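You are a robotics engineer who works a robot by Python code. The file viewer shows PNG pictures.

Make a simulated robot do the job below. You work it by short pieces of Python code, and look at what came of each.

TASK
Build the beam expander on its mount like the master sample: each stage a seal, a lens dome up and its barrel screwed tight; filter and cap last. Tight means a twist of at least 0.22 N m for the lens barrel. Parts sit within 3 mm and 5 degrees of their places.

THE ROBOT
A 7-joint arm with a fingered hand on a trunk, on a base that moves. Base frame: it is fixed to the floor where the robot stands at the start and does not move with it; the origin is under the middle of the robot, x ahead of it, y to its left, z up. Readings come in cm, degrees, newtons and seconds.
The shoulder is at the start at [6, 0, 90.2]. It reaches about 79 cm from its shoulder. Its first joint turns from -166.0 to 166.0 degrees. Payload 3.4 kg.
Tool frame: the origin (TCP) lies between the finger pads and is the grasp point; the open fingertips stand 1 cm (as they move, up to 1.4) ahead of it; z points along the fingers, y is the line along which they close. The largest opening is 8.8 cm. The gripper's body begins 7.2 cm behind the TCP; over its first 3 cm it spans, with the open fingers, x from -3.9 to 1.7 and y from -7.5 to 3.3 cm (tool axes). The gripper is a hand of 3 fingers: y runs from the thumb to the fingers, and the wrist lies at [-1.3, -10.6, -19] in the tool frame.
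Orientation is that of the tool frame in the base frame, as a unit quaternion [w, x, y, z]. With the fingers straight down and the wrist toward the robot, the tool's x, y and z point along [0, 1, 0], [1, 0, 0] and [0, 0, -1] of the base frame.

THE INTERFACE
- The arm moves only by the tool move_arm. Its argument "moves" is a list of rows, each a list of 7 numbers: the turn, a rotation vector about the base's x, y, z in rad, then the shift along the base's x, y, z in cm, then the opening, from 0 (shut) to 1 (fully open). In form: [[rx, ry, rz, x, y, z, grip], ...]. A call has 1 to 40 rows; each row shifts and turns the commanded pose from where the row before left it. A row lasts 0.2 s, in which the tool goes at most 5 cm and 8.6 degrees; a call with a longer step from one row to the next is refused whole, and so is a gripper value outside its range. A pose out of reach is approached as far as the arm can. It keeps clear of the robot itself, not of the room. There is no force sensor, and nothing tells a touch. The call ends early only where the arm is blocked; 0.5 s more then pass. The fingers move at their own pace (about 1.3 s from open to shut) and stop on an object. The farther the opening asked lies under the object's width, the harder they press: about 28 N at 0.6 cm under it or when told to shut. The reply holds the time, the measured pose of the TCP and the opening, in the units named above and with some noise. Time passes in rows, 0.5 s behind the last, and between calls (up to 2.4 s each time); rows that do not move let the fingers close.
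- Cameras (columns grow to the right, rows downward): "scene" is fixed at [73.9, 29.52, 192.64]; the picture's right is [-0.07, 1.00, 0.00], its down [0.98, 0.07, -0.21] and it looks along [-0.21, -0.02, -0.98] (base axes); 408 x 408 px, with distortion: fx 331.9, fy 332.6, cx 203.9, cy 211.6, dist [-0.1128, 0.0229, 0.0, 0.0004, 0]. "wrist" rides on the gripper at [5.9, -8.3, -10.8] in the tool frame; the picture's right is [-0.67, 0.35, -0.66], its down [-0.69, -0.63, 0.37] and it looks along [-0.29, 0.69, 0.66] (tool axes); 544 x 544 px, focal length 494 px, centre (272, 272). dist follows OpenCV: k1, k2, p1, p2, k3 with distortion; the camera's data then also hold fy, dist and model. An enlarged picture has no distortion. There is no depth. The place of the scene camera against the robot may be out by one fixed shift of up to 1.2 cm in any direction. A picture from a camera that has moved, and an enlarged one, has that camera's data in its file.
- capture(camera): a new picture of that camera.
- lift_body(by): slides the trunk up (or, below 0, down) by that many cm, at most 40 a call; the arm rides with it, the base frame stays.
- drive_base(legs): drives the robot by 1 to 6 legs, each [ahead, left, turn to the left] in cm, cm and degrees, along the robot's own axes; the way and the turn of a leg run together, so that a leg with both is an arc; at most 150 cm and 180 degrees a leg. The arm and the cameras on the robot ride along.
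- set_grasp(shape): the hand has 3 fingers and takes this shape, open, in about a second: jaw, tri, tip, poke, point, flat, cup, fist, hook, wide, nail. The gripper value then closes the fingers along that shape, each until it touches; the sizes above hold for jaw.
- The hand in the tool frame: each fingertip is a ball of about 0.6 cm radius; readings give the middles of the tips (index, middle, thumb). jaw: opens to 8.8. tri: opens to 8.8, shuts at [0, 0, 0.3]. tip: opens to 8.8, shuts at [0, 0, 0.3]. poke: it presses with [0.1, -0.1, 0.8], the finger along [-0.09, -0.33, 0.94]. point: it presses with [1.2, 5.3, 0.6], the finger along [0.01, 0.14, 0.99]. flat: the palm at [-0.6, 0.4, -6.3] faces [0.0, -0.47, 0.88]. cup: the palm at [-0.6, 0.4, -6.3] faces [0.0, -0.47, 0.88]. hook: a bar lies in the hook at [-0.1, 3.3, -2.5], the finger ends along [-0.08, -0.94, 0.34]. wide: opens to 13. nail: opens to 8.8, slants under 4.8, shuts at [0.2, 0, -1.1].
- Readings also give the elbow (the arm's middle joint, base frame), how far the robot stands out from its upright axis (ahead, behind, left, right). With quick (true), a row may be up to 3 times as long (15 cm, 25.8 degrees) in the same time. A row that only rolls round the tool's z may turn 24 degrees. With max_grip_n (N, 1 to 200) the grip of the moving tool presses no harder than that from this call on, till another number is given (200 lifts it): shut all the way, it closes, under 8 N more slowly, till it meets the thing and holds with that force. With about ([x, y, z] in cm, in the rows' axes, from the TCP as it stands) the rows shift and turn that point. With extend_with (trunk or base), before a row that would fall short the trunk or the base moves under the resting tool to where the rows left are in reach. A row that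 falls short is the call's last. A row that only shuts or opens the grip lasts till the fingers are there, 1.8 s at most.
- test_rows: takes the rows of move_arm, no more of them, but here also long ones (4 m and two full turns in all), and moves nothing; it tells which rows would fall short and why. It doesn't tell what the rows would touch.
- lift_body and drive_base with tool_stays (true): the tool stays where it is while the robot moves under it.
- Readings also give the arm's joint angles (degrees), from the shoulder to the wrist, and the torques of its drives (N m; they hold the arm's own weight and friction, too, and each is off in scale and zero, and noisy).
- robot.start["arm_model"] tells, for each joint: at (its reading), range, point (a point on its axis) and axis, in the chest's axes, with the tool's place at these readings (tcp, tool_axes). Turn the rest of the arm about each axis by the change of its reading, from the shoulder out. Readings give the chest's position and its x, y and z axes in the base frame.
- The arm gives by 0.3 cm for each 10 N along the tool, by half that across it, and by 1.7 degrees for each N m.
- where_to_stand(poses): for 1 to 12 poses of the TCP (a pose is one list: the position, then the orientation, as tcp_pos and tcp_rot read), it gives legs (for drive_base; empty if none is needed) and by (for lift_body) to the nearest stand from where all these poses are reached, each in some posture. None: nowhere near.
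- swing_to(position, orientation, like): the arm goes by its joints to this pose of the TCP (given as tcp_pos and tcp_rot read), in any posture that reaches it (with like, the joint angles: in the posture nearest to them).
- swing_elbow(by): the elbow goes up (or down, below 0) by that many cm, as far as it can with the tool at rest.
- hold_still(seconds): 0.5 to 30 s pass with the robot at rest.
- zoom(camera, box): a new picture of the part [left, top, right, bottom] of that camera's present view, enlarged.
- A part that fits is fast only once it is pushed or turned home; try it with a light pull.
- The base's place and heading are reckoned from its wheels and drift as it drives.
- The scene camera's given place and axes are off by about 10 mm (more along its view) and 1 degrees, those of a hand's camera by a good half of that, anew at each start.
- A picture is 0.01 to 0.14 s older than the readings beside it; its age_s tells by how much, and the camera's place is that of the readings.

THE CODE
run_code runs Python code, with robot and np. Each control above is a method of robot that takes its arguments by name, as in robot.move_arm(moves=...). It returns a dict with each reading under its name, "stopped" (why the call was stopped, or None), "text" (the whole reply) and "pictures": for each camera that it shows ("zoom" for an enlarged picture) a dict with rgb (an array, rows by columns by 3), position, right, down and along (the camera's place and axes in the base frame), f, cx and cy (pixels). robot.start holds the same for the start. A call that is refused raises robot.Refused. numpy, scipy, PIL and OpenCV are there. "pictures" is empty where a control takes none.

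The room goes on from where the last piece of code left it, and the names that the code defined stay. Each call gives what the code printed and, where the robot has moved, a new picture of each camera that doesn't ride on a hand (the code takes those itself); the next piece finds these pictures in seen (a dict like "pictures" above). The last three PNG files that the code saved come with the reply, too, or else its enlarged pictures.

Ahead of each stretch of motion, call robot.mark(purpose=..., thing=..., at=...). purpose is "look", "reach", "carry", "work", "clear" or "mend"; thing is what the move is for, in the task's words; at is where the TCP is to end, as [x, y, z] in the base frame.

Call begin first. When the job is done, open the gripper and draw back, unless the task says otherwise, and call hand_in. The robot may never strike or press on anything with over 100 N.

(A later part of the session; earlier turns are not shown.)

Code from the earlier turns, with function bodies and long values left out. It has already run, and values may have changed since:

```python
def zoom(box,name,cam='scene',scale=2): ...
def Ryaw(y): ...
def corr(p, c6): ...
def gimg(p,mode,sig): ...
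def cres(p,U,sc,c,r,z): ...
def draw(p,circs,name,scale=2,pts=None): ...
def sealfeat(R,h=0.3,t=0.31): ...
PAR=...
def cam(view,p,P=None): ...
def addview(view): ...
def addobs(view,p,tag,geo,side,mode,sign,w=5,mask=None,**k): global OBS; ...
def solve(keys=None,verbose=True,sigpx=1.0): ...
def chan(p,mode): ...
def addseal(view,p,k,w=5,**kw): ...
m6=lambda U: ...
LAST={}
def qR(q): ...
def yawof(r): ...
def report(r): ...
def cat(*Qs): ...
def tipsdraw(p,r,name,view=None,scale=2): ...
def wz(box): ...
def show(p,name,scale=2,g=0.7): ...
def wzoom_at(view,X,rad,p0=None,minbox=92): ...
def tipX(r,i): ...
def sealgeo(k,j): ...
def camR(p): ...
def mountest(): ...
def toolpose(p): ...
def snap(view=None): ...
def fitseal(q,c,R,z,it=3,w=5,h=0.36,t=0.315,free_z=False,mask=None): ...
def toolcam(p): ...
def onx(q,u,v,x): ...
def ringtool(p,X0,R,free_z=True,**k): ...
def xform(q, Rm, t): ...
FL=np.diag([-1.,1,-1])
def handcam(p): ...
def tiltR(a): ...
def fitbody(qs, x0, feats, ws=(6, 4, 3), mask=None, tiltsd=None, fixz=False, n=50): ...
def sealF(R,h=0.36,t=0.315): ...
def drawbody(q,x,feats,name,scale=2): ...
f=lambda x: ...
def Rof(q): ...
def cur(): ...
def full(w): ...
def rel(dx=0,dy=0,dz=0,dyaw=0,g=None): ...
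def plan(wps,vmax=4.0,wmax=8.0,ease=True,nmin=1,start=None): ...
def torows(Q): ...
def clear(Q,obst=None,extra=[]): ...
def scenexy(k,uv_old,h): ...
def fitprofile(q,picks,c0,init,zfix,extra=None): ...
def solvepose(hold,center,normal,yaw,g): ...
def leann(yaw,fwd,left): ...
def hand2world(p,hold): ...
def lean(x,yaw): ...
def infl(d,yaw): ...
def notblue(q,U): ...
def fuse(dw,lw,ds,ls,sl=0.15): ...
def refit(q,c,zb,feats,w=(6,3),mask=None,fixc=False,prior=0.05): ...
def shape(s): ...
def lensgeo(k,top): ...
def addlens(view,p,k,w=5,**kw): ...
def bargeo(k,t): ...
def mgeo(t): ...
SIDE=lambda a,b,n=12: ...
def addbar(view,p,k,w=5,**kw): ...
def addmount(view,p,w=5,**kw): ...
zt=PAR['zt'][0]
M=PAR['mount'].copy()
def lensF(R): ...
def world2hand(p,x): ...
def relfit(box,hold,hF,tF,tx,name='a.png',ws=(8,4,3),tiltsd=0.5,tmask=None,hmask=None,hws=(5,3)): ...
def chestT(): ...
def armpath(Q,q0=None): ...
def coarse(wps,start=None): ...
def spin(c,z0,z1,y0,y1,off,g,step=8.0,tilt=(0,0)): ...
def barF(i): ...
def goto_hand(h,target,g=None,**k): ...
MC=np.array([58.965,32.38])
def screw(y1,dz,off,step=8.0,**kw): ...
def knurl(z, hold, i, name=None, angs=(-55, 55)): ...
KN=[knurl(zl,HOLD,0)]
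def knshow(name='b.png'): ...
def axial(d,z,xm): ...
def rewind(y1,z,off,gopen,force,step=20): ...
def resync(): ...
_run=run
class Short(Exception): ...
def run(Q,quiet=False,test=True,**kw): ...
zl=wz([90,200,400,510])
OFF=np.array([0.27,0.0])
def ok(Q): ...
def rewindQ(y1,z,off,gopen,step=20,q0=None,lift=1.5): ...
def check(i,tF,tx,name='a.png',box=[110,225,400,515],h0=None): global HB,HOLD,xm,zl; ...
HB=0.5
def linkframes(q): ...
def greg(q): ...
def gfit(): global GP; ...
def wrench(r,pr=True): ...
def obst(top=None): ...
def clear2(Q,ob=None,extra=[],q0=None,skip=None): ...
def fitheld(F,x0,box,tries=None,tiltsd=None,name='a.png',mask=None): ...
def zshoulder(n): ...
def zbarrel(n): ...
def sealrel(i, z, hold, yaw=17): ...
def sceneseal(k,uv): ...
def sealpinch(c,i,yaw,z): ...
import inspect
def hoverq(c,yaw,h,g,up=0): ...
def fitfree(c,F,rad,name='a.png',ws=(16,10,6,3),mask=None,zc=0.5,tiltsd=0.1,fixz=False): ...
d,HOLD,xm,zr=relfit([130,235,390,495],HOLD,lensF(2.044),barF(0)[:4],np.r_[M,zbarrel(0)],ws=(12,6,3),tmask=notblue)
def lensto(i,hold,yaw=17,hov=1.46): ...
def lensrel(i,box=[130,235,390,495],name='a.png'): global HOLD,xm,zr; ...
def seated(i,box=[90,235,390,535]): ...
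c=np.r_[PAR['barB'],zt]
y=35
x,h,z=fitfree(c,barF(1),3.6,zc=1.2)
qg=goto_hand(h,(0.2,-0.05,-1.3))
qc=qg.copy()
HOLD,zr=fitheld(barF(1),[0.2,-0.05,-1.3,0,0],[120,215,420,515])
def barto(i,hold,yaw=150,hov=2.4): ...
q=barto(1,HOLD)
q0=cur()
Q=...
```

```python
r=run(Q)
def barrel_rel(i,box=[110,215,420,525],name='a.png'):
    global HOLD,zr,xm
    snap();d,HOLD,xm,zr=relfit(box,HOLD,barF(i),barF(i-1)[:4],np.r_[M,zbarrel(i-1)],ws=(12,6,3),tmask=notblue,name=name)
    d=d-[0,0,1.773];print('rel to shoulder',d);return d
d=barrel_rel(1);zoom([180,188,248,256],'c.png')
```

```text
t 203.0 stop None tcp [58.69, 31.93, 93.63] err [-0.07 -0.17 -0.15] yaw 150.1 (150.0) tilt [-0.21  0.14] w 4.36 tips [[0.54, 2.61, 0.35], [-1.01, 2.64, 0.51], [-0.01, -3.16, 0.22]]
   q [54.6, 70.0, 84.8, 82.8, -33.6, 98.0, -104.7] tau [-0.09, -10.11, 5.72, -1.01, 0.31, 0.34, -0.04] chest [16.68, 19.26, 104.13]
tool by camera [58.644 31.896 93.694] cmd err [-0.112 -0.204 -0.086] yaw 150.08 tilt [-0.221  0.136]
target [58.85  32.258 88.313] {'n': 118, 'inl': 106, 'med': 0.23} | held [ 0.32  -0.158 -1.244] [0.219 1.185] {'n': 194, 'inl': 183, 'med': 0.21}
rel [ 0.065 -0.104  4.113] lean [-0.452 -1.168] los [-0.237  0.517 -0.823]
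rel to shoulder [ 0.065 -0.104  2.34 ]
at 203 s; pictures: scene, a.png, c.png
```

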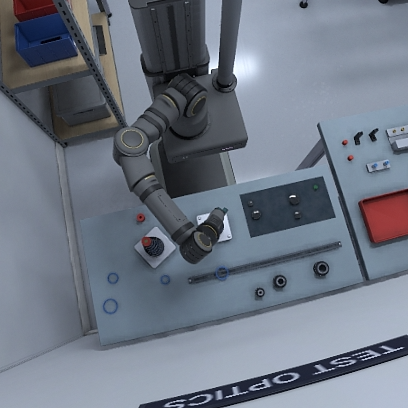

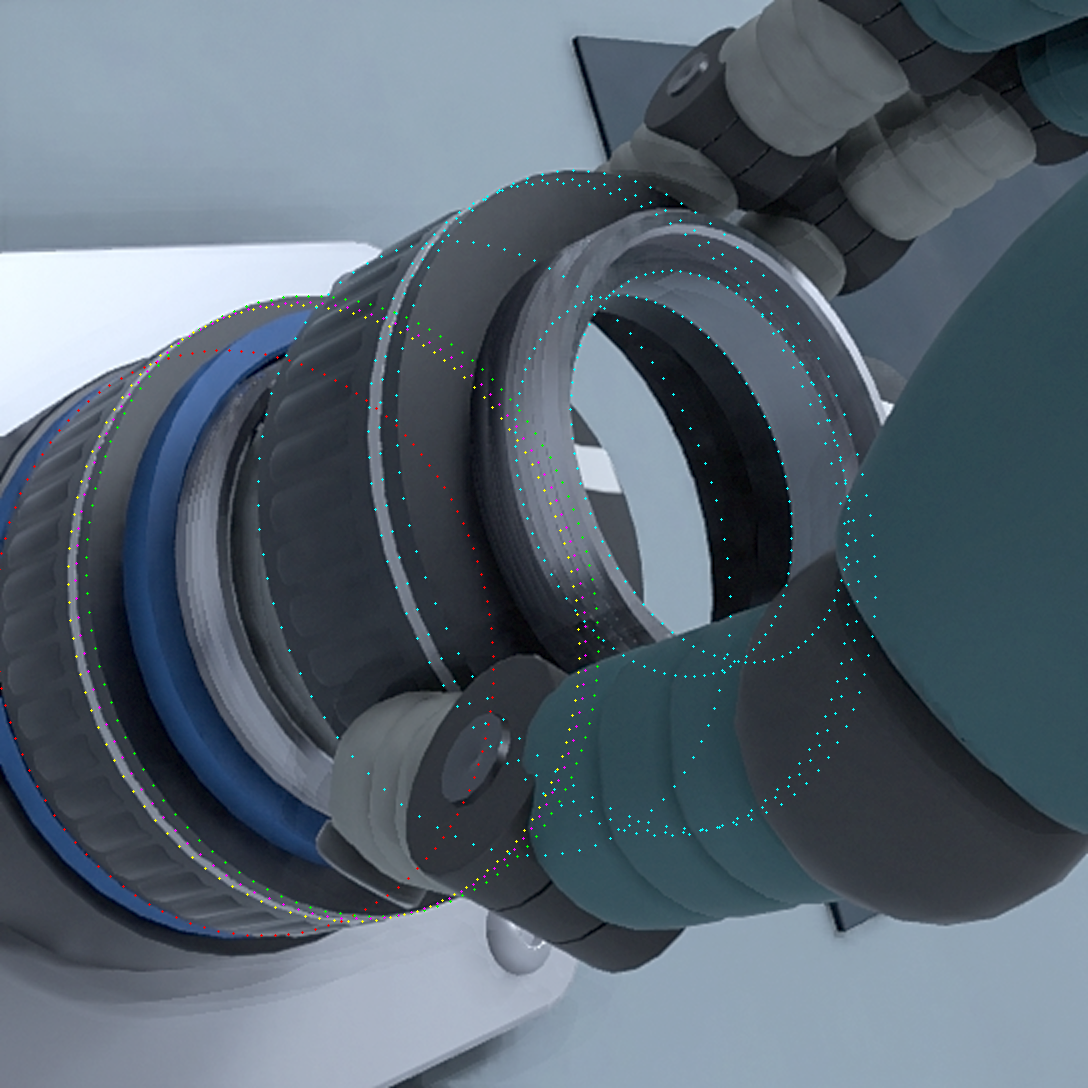

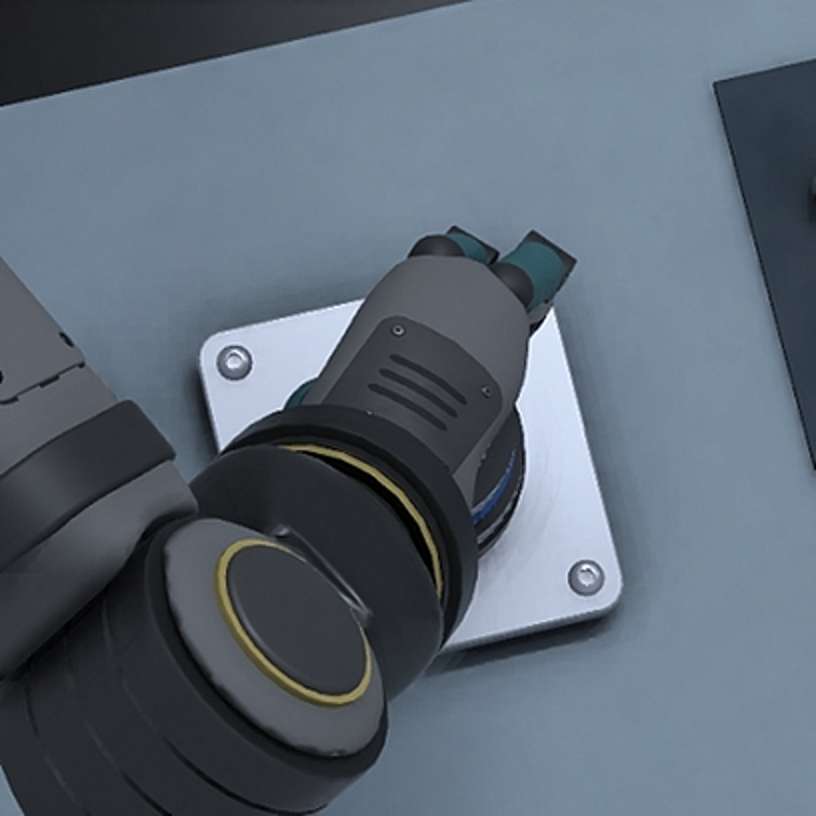

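```python
r=run(plan([rel(-0.06,0.10,-0.5),rel(-0.06,0.10,-1.25)],vmax=0.5,ease=False))
d=barrel_rel(1);wrench(LAST)
```

```text
t 204.0 stop None tcp [58.72, 32.02, 92.51] err [ 0.02 -0.18 -0.02] yaw 150.1 (150.0) tilt [-0.16  0.04] w 4.36 tips [[0.54, 2.61, 0.35], [-1.01, 2.64, 0.51], [-0.01, -3.16, 0.22]]
   q [54.6, 70.8, 83.7, 83.7, -34.4, 96.4, -105.0] tau [0.82, -9.12, 5.35, -0.85, 0.35, 0.2, -0.04] chest [16.68, 19.26, 104.13]
tool by camera [58.577 32.079 92.492] cmd err [-0.12  -0.12  -0.038] yaw 150.07 tilt [-0.123  0.046]
target [58.856 32.311 88.361] {'n': 115, 'inl': 105, 'med': 0.22} | held [ 0.322 -0.159 -1.242] [0.208 1.132] {'n': 193, 'inl': 183, 'med': 0.24}
rel [-0.006  0.027  2.866] lean [-0.311 -1.142] los [-0.246  0.541 -0.804]
rel to shoulder [-0.006  0.027  1.093]
t 204.0 hand pushes (tool x,y,z) N [0.3 0.5 0.4] clockwise twist 0.05 +- 0.08
at 204 s; pictures: scene, a.png
```

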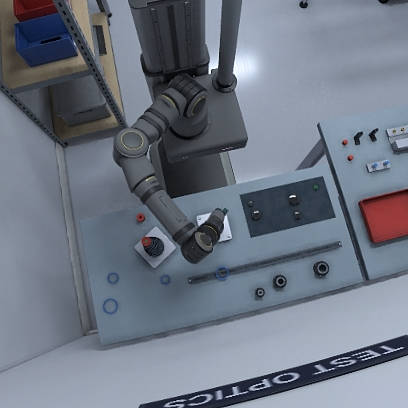

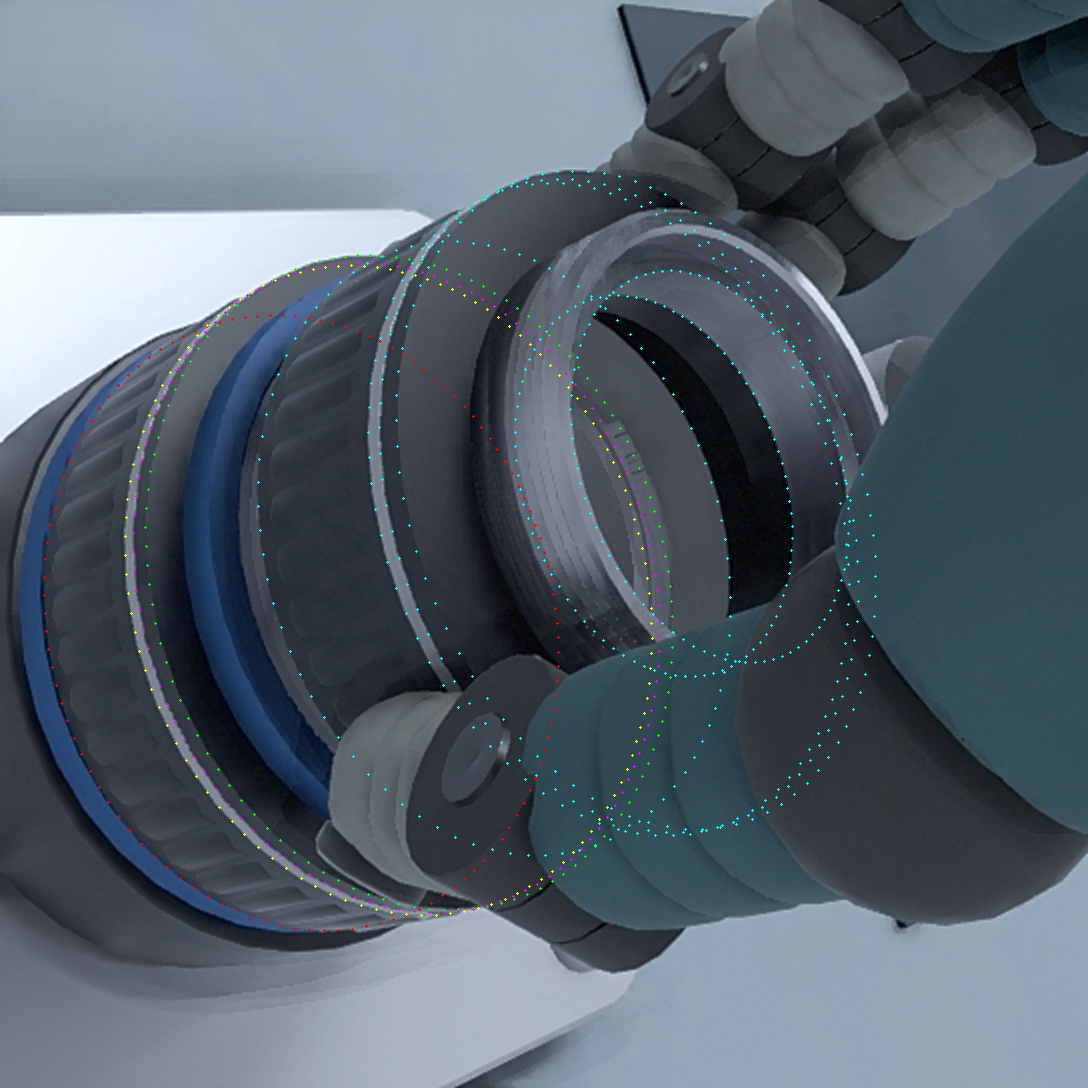

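```python
r=run(plan([rel(0.005,-0.02,-0.44)],vmax=0.25,ease=False));wrench(r)
def chk(i,h0=None,name='a.png',box=[110,215,420,525]):
    global HOLD,zl,xm,HB
    snap();zl=wz(box);qw=corr(zl,PAR['cw']);tF=barF(i-1)[:4]
    xm,i1=fitbody(qw,np.r_[M,zbarrel(i-1),0,0],tF,ws=(12,6,3),tiltsd=0.1,mask=notblue)
    xb,i2=fitbody(qw,xm+[0,0,1.773+(h0 or HB),0,0],barF(i),ws=(6,4,3),tiltsd=0.5)
    HOLD=world2hand(zl,xb);print('target',xm[:3],i1,'held',HOLD[:3],np.degrees(xb[3:]),i2)
    HB=axial(xb[:3]-xm[:3]-[0,0,1.773],zl,xm);KN.append(knurl(zl,HOLD,i))
    if name: draw(qw,[(xm[:2],f[0],xm[2]+f[1]) for f in tF]+[(xb[:2],f[0],xb[2]+f[1]) for f in barF(i)],name)
    return HB
chk(1,0.8)
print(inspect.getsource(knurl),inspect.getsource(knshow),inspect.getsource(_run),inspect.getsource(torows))
q0=cur();print(q0[:2]+(Rof(q0)@FL@np.r_[HOLD[:2],0])[:2],MC)
```

```text
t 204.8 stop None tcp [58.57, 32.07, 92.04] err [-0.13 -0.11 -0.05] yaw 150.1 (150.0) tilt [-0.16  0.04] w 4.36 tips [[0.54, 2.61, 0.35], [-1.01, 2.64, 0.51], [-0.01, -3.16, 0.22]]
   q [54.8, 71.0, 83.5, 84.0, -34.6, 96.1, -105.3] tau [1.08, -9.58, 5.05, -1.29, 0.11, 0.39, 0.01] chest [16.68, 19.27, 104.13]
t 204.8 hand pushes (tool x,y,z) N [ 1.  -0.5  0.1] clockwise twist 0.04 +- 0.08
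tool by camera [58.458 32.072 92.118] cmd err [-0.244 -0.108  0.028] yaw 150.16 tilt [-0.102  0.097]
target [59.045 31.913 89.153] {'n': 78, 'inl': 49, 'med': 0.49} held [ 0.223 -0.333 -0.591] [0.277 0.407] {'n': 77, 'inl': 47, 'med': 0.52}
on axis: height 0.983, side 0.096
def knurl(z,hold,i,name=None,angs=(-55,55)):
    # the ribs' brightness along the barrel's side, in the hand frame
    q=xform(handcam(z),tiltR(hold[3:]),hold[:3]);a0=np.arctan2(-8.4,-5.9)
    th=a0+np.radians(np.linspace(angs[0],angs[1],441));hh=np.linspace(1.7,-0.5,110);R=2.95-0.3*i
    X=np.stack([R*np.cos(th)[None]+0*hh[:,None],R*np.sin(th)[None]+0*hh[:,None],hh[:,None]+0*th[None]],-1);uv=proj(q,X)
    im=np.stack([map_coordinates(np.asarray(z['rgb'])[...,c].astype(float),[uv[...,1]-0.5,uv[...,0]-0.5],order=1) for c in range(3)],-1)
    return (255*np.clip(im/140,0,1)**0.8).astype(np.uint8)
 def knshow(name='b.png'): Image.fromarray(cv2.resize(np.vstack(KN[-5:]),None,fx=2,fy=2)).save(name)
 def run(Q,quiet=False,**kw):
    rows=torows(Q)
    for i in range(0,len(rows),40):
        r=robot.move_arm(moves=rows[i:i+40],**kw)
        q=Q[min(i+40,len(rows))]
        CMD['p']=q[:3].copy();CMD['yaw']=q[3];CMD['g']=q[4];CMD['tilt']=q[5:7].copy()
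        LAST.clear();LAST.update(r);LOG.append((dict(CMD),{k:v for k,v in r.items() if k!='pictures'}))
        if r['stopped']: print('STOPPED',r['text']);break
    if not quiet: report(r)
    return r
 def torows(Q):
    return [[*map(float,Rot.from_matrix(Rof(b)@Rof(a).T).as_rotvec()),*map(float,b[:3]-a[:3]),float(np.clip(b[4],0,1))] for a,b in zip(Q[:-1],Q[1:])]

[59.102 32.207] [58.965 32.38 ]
at 205 s; pictures: scene, a.png
```

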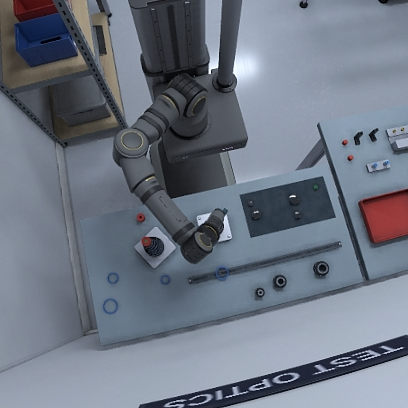

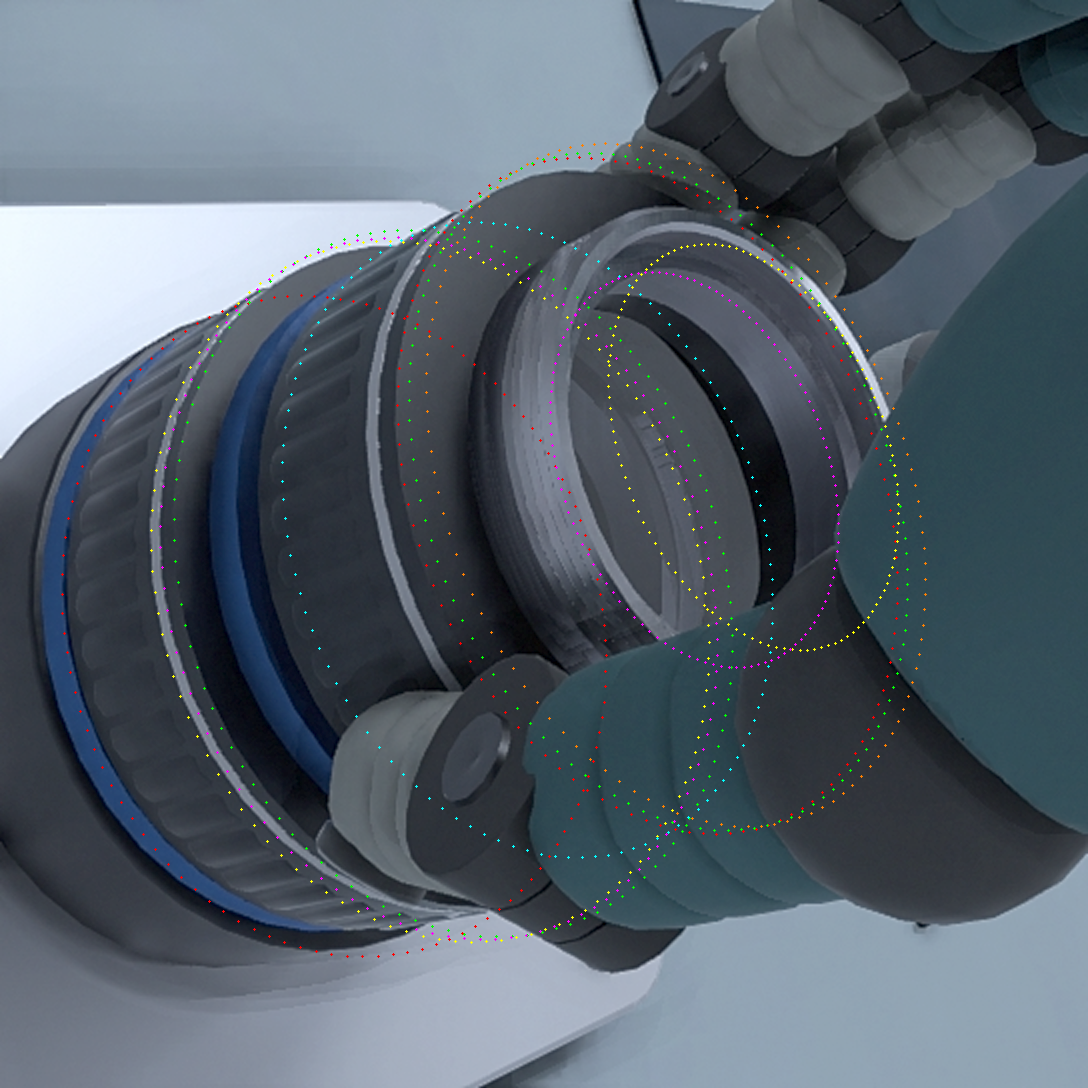

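```python
def multifit(q,x0s,F,**kw):
    best=None
    for x0 in x0s:
        try: x,info=fitbody(q,x0,F,**kw)
        except Exception as e: continue
        if best is None or info['inl']>best[1]['inl']: best=(x,info)
    return best
def chk(i,h0=None,name='a.png',box=[110,215,420,525],hold0=None):
    global HOLD,zl,xm,HB
    snap();zl=wz(box);qw=corr(zl,PAR['cw']);tF=barF(i-1)[:4];h0=h0 or HB
    hs=[HOLD]+([np.array(hold0,float)] if hold0 is not None else [])+[np.r_[0.27,-0.1,HOLD[2],0,0]]
    HOLD,i2=multifit(handcam(zl),hs+[h+[0,0,dz,0,0] for h in hs[:1] for dz in(-0.15,0.15)],barF(i),ws=(8,5,3),tiltsd=1.0)
    xb=hand2world(zl,HOLD)
    xm,i1=multifit(qw,[np.r_[xb[:2],xb[2]-1.773-h0+dz,0,0] for dz in (0,-0.12,0.12)]+[np.r_[M,zbarrel(i-1),0,0]],tF,ws=(8,5,3),tiltsd=0.1,mask=notblue)
    print('target',xm[:3],i1,'held',HOLD[:3],np.degrees(xb[3:]),i2,'rel',xb[:3]-xm[:3]-[0,0,1.773])
    HB=axial(xb[:3]-xm[:3]-[0,0,1.773],zl,xm);KN.append(knurl(zl,HOLD,i))
    if name: draw(qw,[(xm[:2],f[0],xm[2]+f[1]) for f in tF]+[(xb[:2],f[0],xb[2]+f[1]) for f in barF(i)],name)
    return HB
HOLD=np.r_[0.322,-0.159,-1.242,0,0.02]
chk(1,0.8)
q0=cur();print(q0[:2]+(Rof(q0)@FL@np.r_[HOLD[:2],0])[:2],MC)
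```

```text
tool by camera [58.458 32.072 92.118] cmd err [-0.244 -0.108  0.028] yaw 150.16 tilt [-0.102  0.097]
target [58.749 32.353 88.319] {'n': 112, 'inl': 100, 'med': 0.25} held [ 0.358 -0.14  -1.24 ] [0.207 0.202] {'n': 169, 'inl': 164, 'med': 0.23} rel [-0.019  0.021  0.765]
on axis: height 0.799, side 0.008
[59.002 32.42 ] [58.965 32.38 ]
at 205 s; pictures: a.png
```

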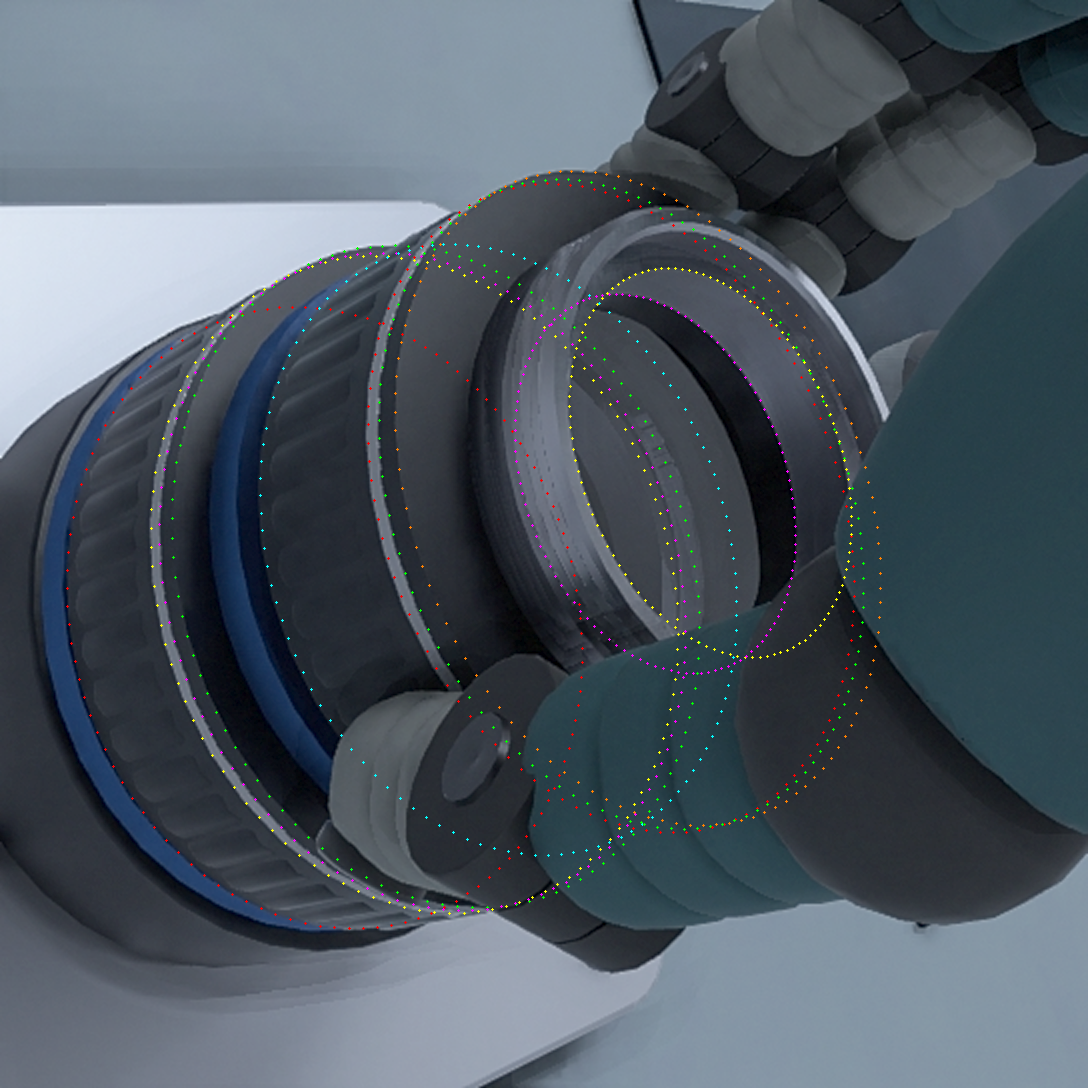

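```python
MC=np.array([58.98,32.40]);OFF=HOLD[:2].copy()
def screwQ(y1,dz,off,step=12.0,q0=None):
    q0=cur() if q0 is None else q0;c0=q0[:2]+(Rof(q0)@FL@np.r_[off[:2],0])[:2]
    Q=spin(MC,q0[2],q0[2]+dz,q0[3],y1,off,q0[4],step);n=len(Q)
    Q[:,:2]+=np.outer(np.clip(1-np.arange(n)/6,0,1),c0-MC);return Q
def stroke(ymin=-178,off=None,step=12.0,**kw):
    off=OFF if off is None else off
    for y1 in np.arange(ymin,cur()[3]-10,10.):
        Q=screwQ(y1,-(cur()[3]-y1)/3600,off,step)
        try:
            if ok(Q): break
        except robot.Refused as e: print('refused',e);raise
    print('stroke',cur()[3],'->',y1);r=run(Q,**kw);wrench(r);return r
robot.mark(purpose='work',thing='second lens barrel',at=[MC[0],MC[1],91.8])
r=stroke();chk(1,0.71)
```

```text
stroke 150.0 -> -178.0
t 211.0 stop None tcp [58.79, 31.92, 91.93] err [-0.06 -0.12 -0.07] yaw -177.6 (-178.0) tilt [0.08 0.08] w 4.35 tips [[0.67, 2.64, 0.3], [-0.89, 2.63, 0.25], [0.09, -3.15, 0.29]]
   q [144.8, -57.5, 117.4, 77.0, 41.9, 111.0, 165.6] tau [-0.17, 11.61, -4.41, -2.75, 0.12, 1.1, 0.01] chest [16.64, 19.27, 104.27]
t 211.0 hand pushes (tool x,y,z) N [-1.6  0.9 -1.9] clockwise twist 0.10 +- 0.07
tool by camera [58.606 31.919 92.081] cmd err [-0.247 -0.118  0.082] yaw -177.56 tilt [ 0.054 -0.034]
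target [58.718 32.232 88.482] {'n': 111, 'inl': 104, 'med': 0.23} held [ 0.294 -0.131 -1.166] [0.163 0.239] {'n': 163, 'inl': 150, 'med': 0.17} rel [-0.046  0.021  0.64 ]
on axis: height 0.706, side 0.008
at 211 s; pictures: scene, a.png
```

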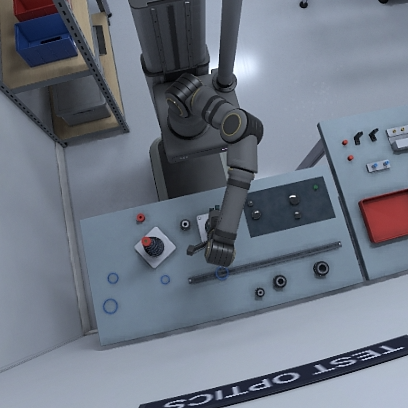

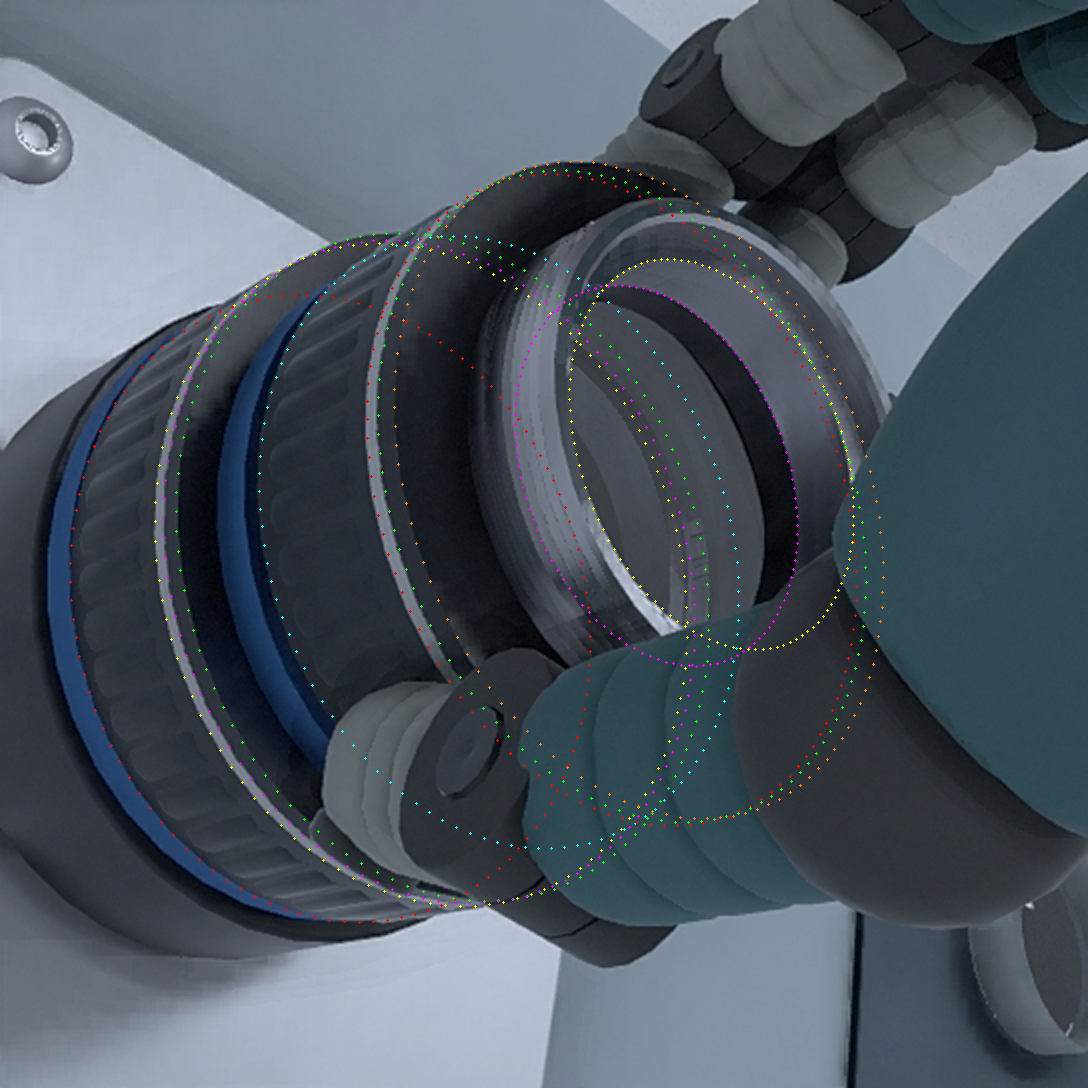

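```python
def rewind(i,h,y1=150,off=(0.28,-0.08),force=15,lift=1.2,zoff=1.2,step=18):
    # h: the barrel's height over the shoulder
    global OFF
    z=zshoulder(i)+h+zoff+ZC;gopen=(2*(2.95-0.3*i)+1.5)/8.8
    for y in np.arange(y1,y1-100,-10.):
        for st in (step,12):
            Q=rewindQ(y,z,off,gopen,st,lift=lift)[1:]
            Q=cat(Q,np.array([Q[-1],Q[-1]]))
            t=robot.test_rows(moves=torows(Q)[:40])['text']
            if t.startswith('every row'): break
            print(y,st,t[:200])
        else: continue
        break
    Q=np.vstack([cur(),Q]) if np.abs(Q[0]-cur()).max()>1e-9 else Q
    OFF=np.array(off);r=run(Q,max_grip_n=force);wrench(r);return r
ZC=0.0
Qt=rewindQ(150,92.08,(0.28,-0.08),0.77,18,lift=1.2);print(np.round(Qt,2)[[0,1,2,3,4,-5,-4,-3,-2,-1]],cur(),zshoulder(1)+0.706+1.2)
```

```text
[[  58.85   32.04   92.   -178.      0.      0.      0.  ]
 [  58.85   32.04   92.   -178.      0.77    0.      0.  ]
 [  58.94   32.11   92.62 -171.      0.77    0.      0.  ]
 [  58.99   32.11   93.28 -163.      0.77    0.      0.  ]
 [  59.07   32.12   93.28 -145.29    0.77    0.      0.  ]
 [  58.73   32.25   93.28  138.      0.77    0.      0.  ]
 [  58.76   32.21   92.56  146.      0.77    0.      0.  ]
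 [  58.77   32.2    92.08  150.      0.77    0.      0.  ]
 [  58.77   32.2    92.08  150.      0.77    0.      0.  ]
 [  58.77   32.2    92.08  150.      0.      0.      0.  ]] [  58.853   32.037   91.999 -178.       0.       0.       0.   ] 92.08479268522119
at 211 s; pictures: none, as the robot has not moved
```

```python
def rewind(i,h,y1=150,off=(0.28,-0.08),force=15,lift=1.2,zoff=1.2,step=18):
    global OFF
    z=zshoulder(i)+h+zoff+ZC;gopen=(2*(2.95-0.3*i)+1.5)/8.8;good=False
    for y in np.arange(y1,y1-100,-10.):
        for st in (step,12):
            Q=rewindQ(y,z,off,gopen,st,lift=lift)
            Q=cat(Q,np.array([Q[-1],Q[-1]]))
            t=robot.test_rows(moves=torows(Q)[:40])['text']
            if t.startswith('every row'): good=True;break
            print(y,st,t[:200])
        if good: break
    OFF=np.array(off);r=run(Q,max_grip_n=force);wrench(r);return r
r=rewind(1,0.706);chk(1,0.706,name=None)
r=stroke();chk(1,0.615)
```

```text
t 219.2 stop None tcp [58.91, 32.09, 92.14] err [ 0.14 -0.11  0.06] yaw 150.3 (150.0) tilt [0.1  0.06] w 4.55 tips [[0.45, 2.81, 0.33], [-1.02, 2.78, 0.25], [0.01, -2.97, 0.38]]
   q [28.1, 38.7, 27.8, 83.7, 8.4, 88.2, -137.3] tau [0.45, -10.7, 1.67, -3.94, 0.24, 0.19, -0.02] chest [16.61, 19.24, 104.24]
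t 219.2 hand pushes (tool x,y,z) N [-1.1 -0.7 -0.2] clockwise twist 0.05 +- 0.08
tool by camera [58.767 32.226 92.098] cmd err [-0.004  0.029  0.014] yaw 150.21 tilt [0.128 0.155]
target [58.885 32.421 88.412] {'n': 102, 'inl': 95, 'med': 0.22} held [ 0.193 -0.029 -1.227] [0.195 0.239] {'n': 187, 'inl': 179, 'med': 0.23} rel [-0.022  0.022  0.666]
on axis: height 0.705, side 0.010
stroke 150.0 -> -178.0
t 225.7 stop None tcp [58.87, 32.07, 91.91] err [-0.04 -0.05 -0.08] yaw -177.7 (-178.0) tilt [ 0.41 -0.24] w 4.4 tips [[0.36, 2.79, 0.34], [-0.99, 2.75, 0.29], [0.05, -3.07, 0.34]]
   q [-28.4, 49.5, -47.8, 76.5, 32.3, 106.2, 173.0] tau [0.73, -11.14, -4.27, -4.73, 0.03, 0.34, 0.0] chest [16.68, 19.3, 104.14]
t 225.7 hand pushes (tool x,y,z) N [-0.4 -3.6 -2.5] clockwise twist 0.09 +- 0.07
tool by camera [58.778 32.031 91.997] cmd err [-0.132 -0.086  0.004] yaw -177.74 tilt [ 0.325 -0.269]
target [58.821 32.256 88.332] {'n': 108, 'inl': 93, 'med': 0.22} held [ 0.202 -0.067 -1.318] [-0.066  0.11 ] {'n': 189, 'inl': 173, 'med': 0.28} rel [-0.033  0.009  0.554]
on axis: height 0.597, side 0.010
at 226 s; pictures: scene, a.png
```

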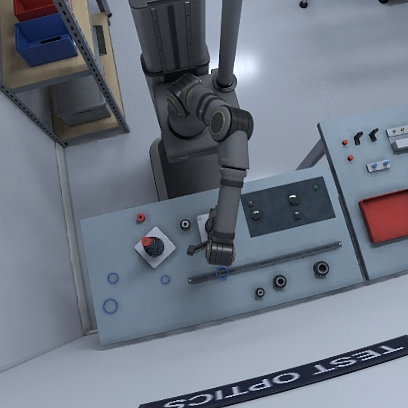

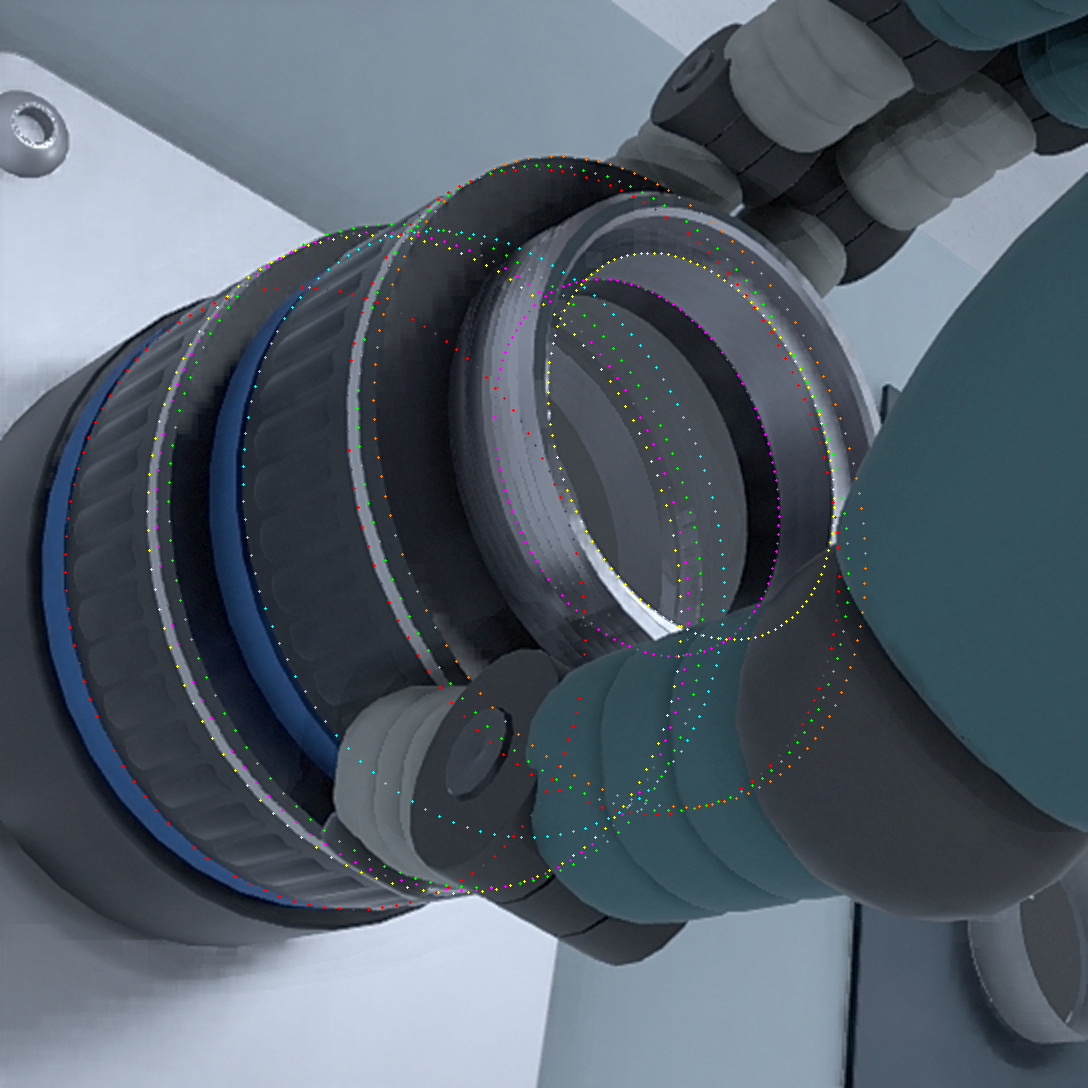

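```python
r=rewind(1,0.61);chk(1,0.61,name=None)
r=stroke();chk(1,0.52)
```

```text
t 233.6 stop None tcp [58.65, 32.13, 92.02] err [-0.12 -0.07  0.03] yaw 150.4 (150.0) tilt [-0.24 -0.27] w 4.55 tips [[0.54, 2.55, 0.32], [-1.0, 2.7, 0.19], [0.21, -3.14, 0.28]]
   q [-126.0, -69.6, -98.3, 83.7, -33.4, 95.5, -106.3] tau [0.63, 11.05, 5.9, -2.23, 0.13, 0.0, -0.07] chest [16.69, 19.26, 104.19]
t 233.6 hand pushes (tool x,y,z) N [-1.5 -2.  -1.9] clockwise twist -0.02 +- 0.08
tool by camera [58.585 32.223 92.16 ] cmd err [-0.186  0.025  0.171] yaw 150.32 tilt [-0.165 -0.39 ]
target [58.858 32.408 88.523] {'n': 103, 'inl': 93, 'med': 0.23} held [ 0.286 -0.15  -1.303] [0.137 0.219] {'n': 179, 'inl': 165, 'med': 0.2} rel [-0.035  0.042  0.541]
on axis: height 0.611, side 0.014
stroke 150.0 -> -178.0
t 239.8 stop None tcp [58.77, 32.01, 92.01] err [-0.14 -0.11  0.11] yaw -177.2 (-178.0) tilt [-0.08 -0.08] w 4.28 tips [[0.54, 2.55, 0.32], [-0.96, 2.73, 0.28], [0.05, -3.19, 0.2]]
   q [-29.1, 50.1, -49.1, 76.7, 32.8, 106.8, 171.8] tau [-0.43, -11.66, -2.72, -3.86, 0.63, 0.67, -0.04] chest [16.63, 19.33, 104.02]
t 239.8 hand pushes (tool x,y,z) N [-3.3 -1.  -1.3] clockwise twist 0.14 +- 0.07
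tool by camera [58.634 32.03  92.04 ] cmd err [-0.276 -0.088  0.142] yaw -177.20 tilt [-0.072 -0.111]
target [58.78  32.364 88.431] {'n': 112, 'inl': 100, 'med': 0.26} held [ 0.293 -0.203 -1.341] [-0.076  0.017] {'n': 201, 'inl': 196, 'med': 0.24} rel [-0.019  0.002  0.476]
on axis: height 0.499, side 0.009
at 240 s; pictures: scene, a.png
```

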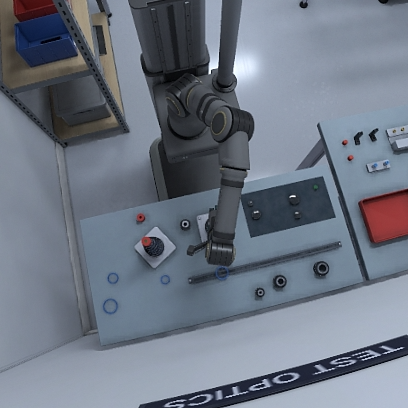

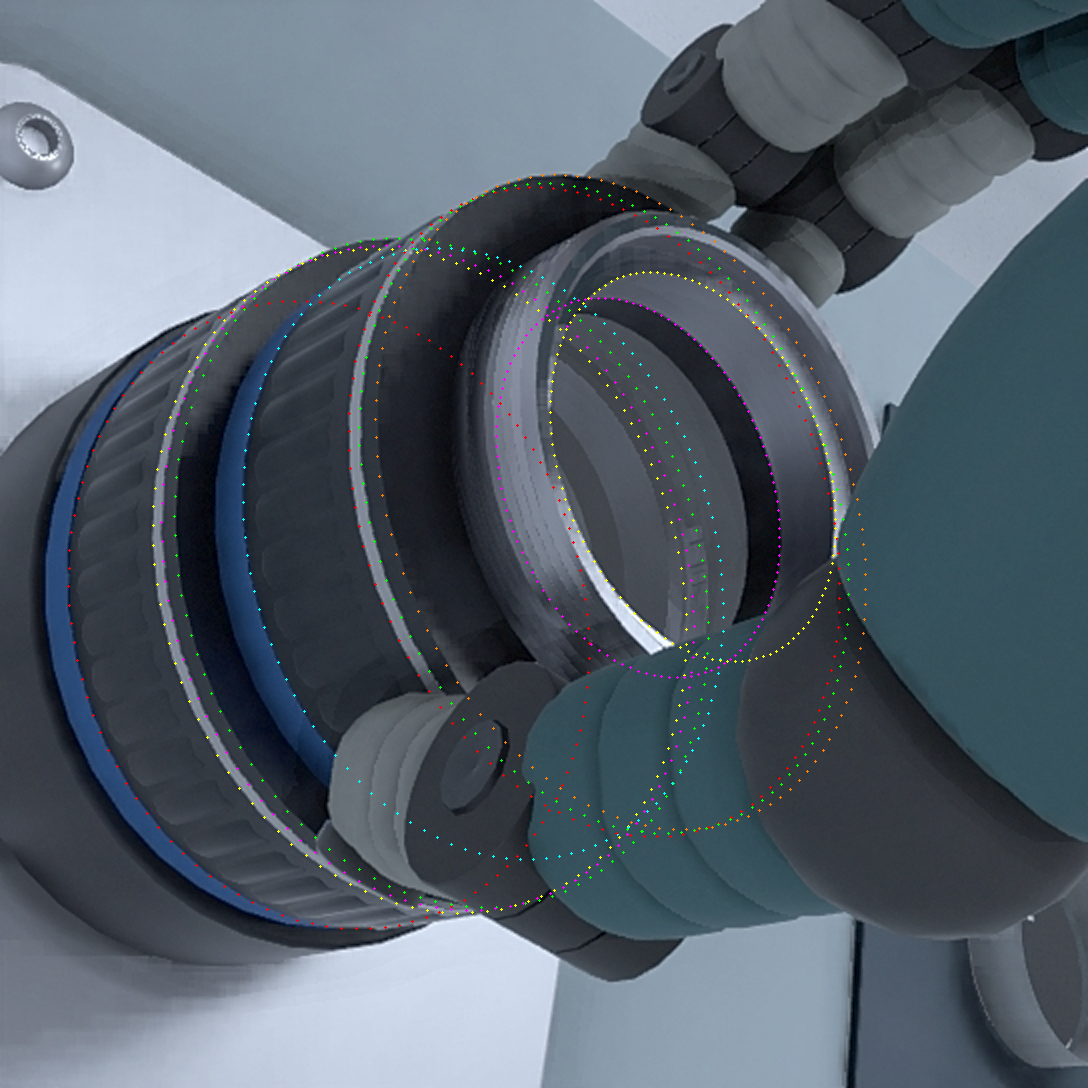

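```python
r=rewind(1,0.517,y1=175,force=22);chk(1,0.517,name=None)
r=stroke(ymin=-100);chk(1,0.44)
```

```text
t 247.8 stop None tcp [58.81, 32.03, 92.04] err [-0.07 -0.1   0.14] yaw 175.4 (175.0) tilt [-0.16  0.01] w 4.34 tips [[0.55, 2.66, 0.29], [-1.1, 2.82, 0.39], [0.08, -3.1, 0.43]]
   q [-135.7, -66.2, -105.0, 77.3, -34.7, 106.0, -128.7] tau [0.33, 11.28, 5.1, -1.71, 0.32, 0.38, 0.03] chest [16.65, 19.3, 104.18]
t 247.8 hand pushes (tool x,y,z) N [-0.7  0.3 -0.8] clockwise twist 0.07 +- 0.07
tool by camera [58.763 31.998 92.04 ] cmd err [-0.112 -0.13   0.145] yaw 175.29 tilt [-0.235  0.073]
target [58.851 32.335 88.363] {'n': 112, 'inl': 98, 'med': 0.22} held [ 0.291 -0.137 -1.365] [-0.041  0.066] {'n': 200, 'inl': 192, 'med': 0.24} rel [ 0.011 -0.012  0.522]
on axis: height 0.501, side 0.002
stroke 175.0 -> -100.0
t 253.2 stop None tcp [59.32, 32.11, 92.03] err [ 0.08 -0.16  0.21] yaw -99.4 (-100.0) tilt [ 0.22 -0.13] w 4.16 tips [[0.55, 2.66, 0.29], [-1.02, 2.69, 0.24], [0.11, -2.99, 0.3]]
   q [-46.4, 35.3, -42.4, 95.5, -8.3, 77.7, 125.0] tau [-0.36, -8.8, -2.04, -3.71, 0.09, 1.11, -0.05] chest [16.68, 19.33, 104.14]
t 253.2 hand pushes (tool x,y,z) N [-3.5 -1.2 -2. ] clockwise twist 0.14 +- 0.09
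tool by camera [59.203 32.074 92.011] cmd err [-0.038 -0.199  0.191] yaw -99.42 tilt [ 0.306 -0.149]
target [58.896 32.171 88.373] {'n': 117, 'inl': 110, 'med': 0.25} held [ 0.284 -0.123 -1.387] [0.008 0.073] {'n': 195, 'inl': 183, 'med': 0.23} rel [0.006 0.015 0.457]
on axis: height 0.438, side 0.006
at 253 s; pictures: scene, a.png
```

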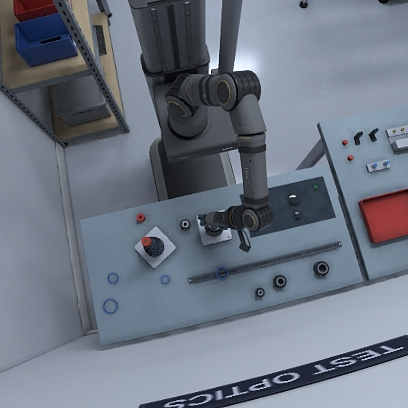

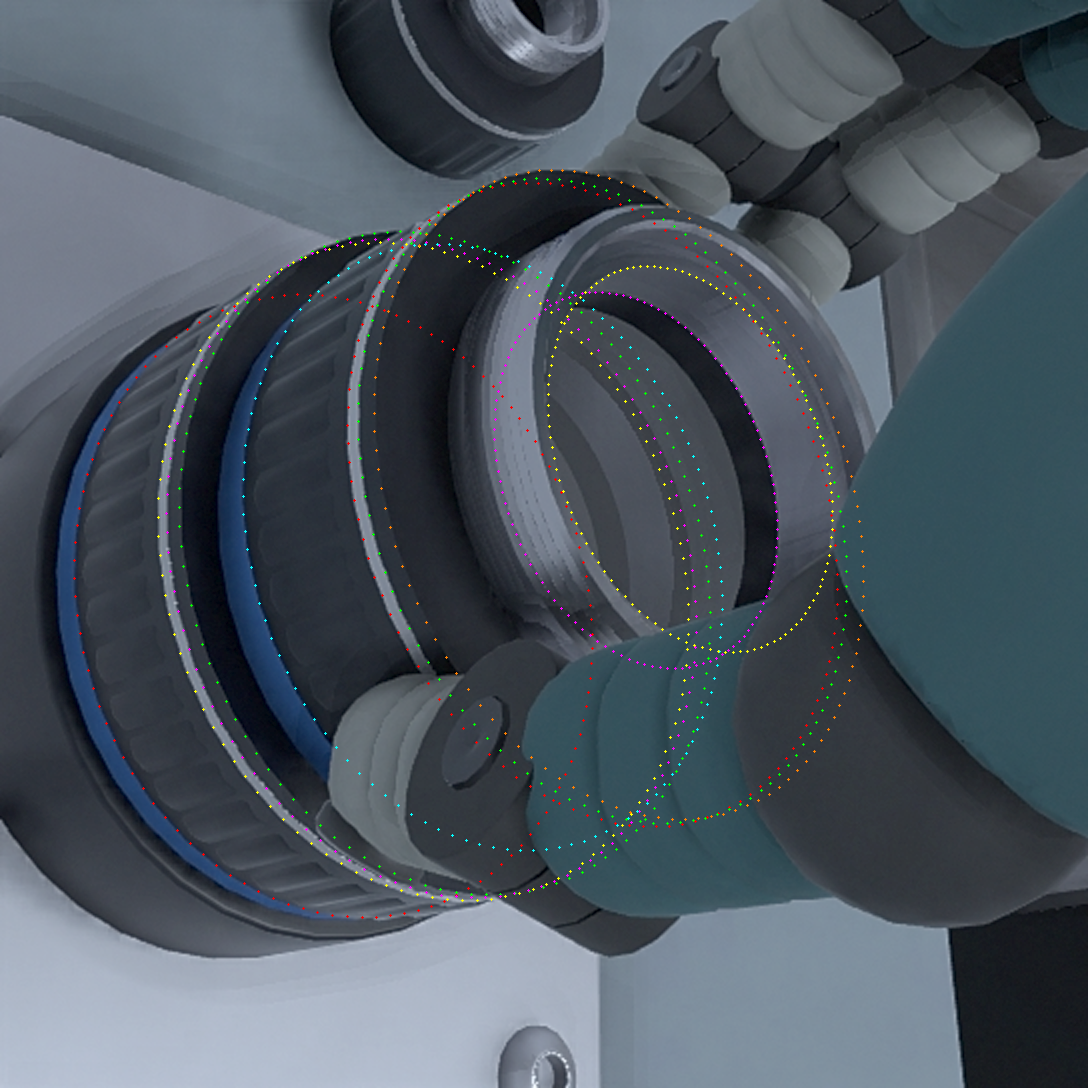

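```python
def more(i,dy,step=6,name=None):
    y1=cur()[3]-dy;Q=screwQ(y1,-dy/3600,OFF,step);r=run(Q);F,tw=wrench(r);chk(i,name=name);return tw
tw=more(1,36)
if tw<0.25: tw=more(1,24)
knshow()
```

```text
t 254.8 stop None tcp [59.13, 31.99, 91.93] err [ 0.01 -0.15  0.12] yaw -135.4 (-136.0) tilt [ 0.17 -0.19] w 4.07 tips [[0.55, 2.66, 0.29], [-0.88, 2.76, 0.33], [0.03, -3.1, 0.4]]
   q [-36.6, 45.0, -43.6, 81.4, 9.5, 95.9, 144.5] tau [-1.18, -9.87, -1.66, -3.71, 0.56, 1.29, -0.14] chest [16.69, 19.3, 104.14]
t 254.8 hand pushes (tool x,y,z) N [-5.  -0.2 -0.8] clockwise twist 0.06 +- 0.08
tool by camera [59.009 31.962 91.927] cmd err [-0.108 -0.181  0.117] yaw -135.47 tilt [ 0.298 -0.313]
target [58.826 32.247 88.334] {'n': 116, 'inl': 101, 'med': 0.24} held [ 0.304 -0.12  -1.385] [-0.123  0.061] {'n': 199, 'inl': 187, 'med': 0.23} rel [-0.01  -0.004  0.415]
on axis: height 0.428, side 0.003
t 256.0 stop None tcp [58.98, 31.97, 91.82] err [-0.02 -0.14  0.02] yaw -159.6 (-160.0) tilt [-0.13 -0.19] w 4.02 tips [[0.55, 2.66, 0.29], [-0.88, 2.76, 0.33], [0.03, -3.1, 0.4]]
   q [-30.5, 48.5, -44.7, 76.4, 21.8, 103.8, 160.6] tau [-1.32, -11.54, -2.47, -4.74, 0.73, 1.16, -0.11] chest [16.67, 19.29, 104.14]
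t 256.0 hand pushes (tool x,y,z) N [-4.7 -1.2 -3.5] clockwise twist 0.08 +- 0.07
tool by camera [58.876 31.956 92.073] cmd err [-0.125 -0.153  0.271] yaw -159.50 tilt [-0.116 -0.301]
target [58.811 32.293 88.452] {'n': 116, 'inl': 105, 'med': 0.23} held [ 0.305 -0.114 -1.419] [-0.074  0.156] {'n': 196, 'inl': 193, 'med': 0.24} rel [-0.011 -0.002  0.413]
on axis: height 0.426, side 0.005
at 256 s; pictures: scene, b.png
```

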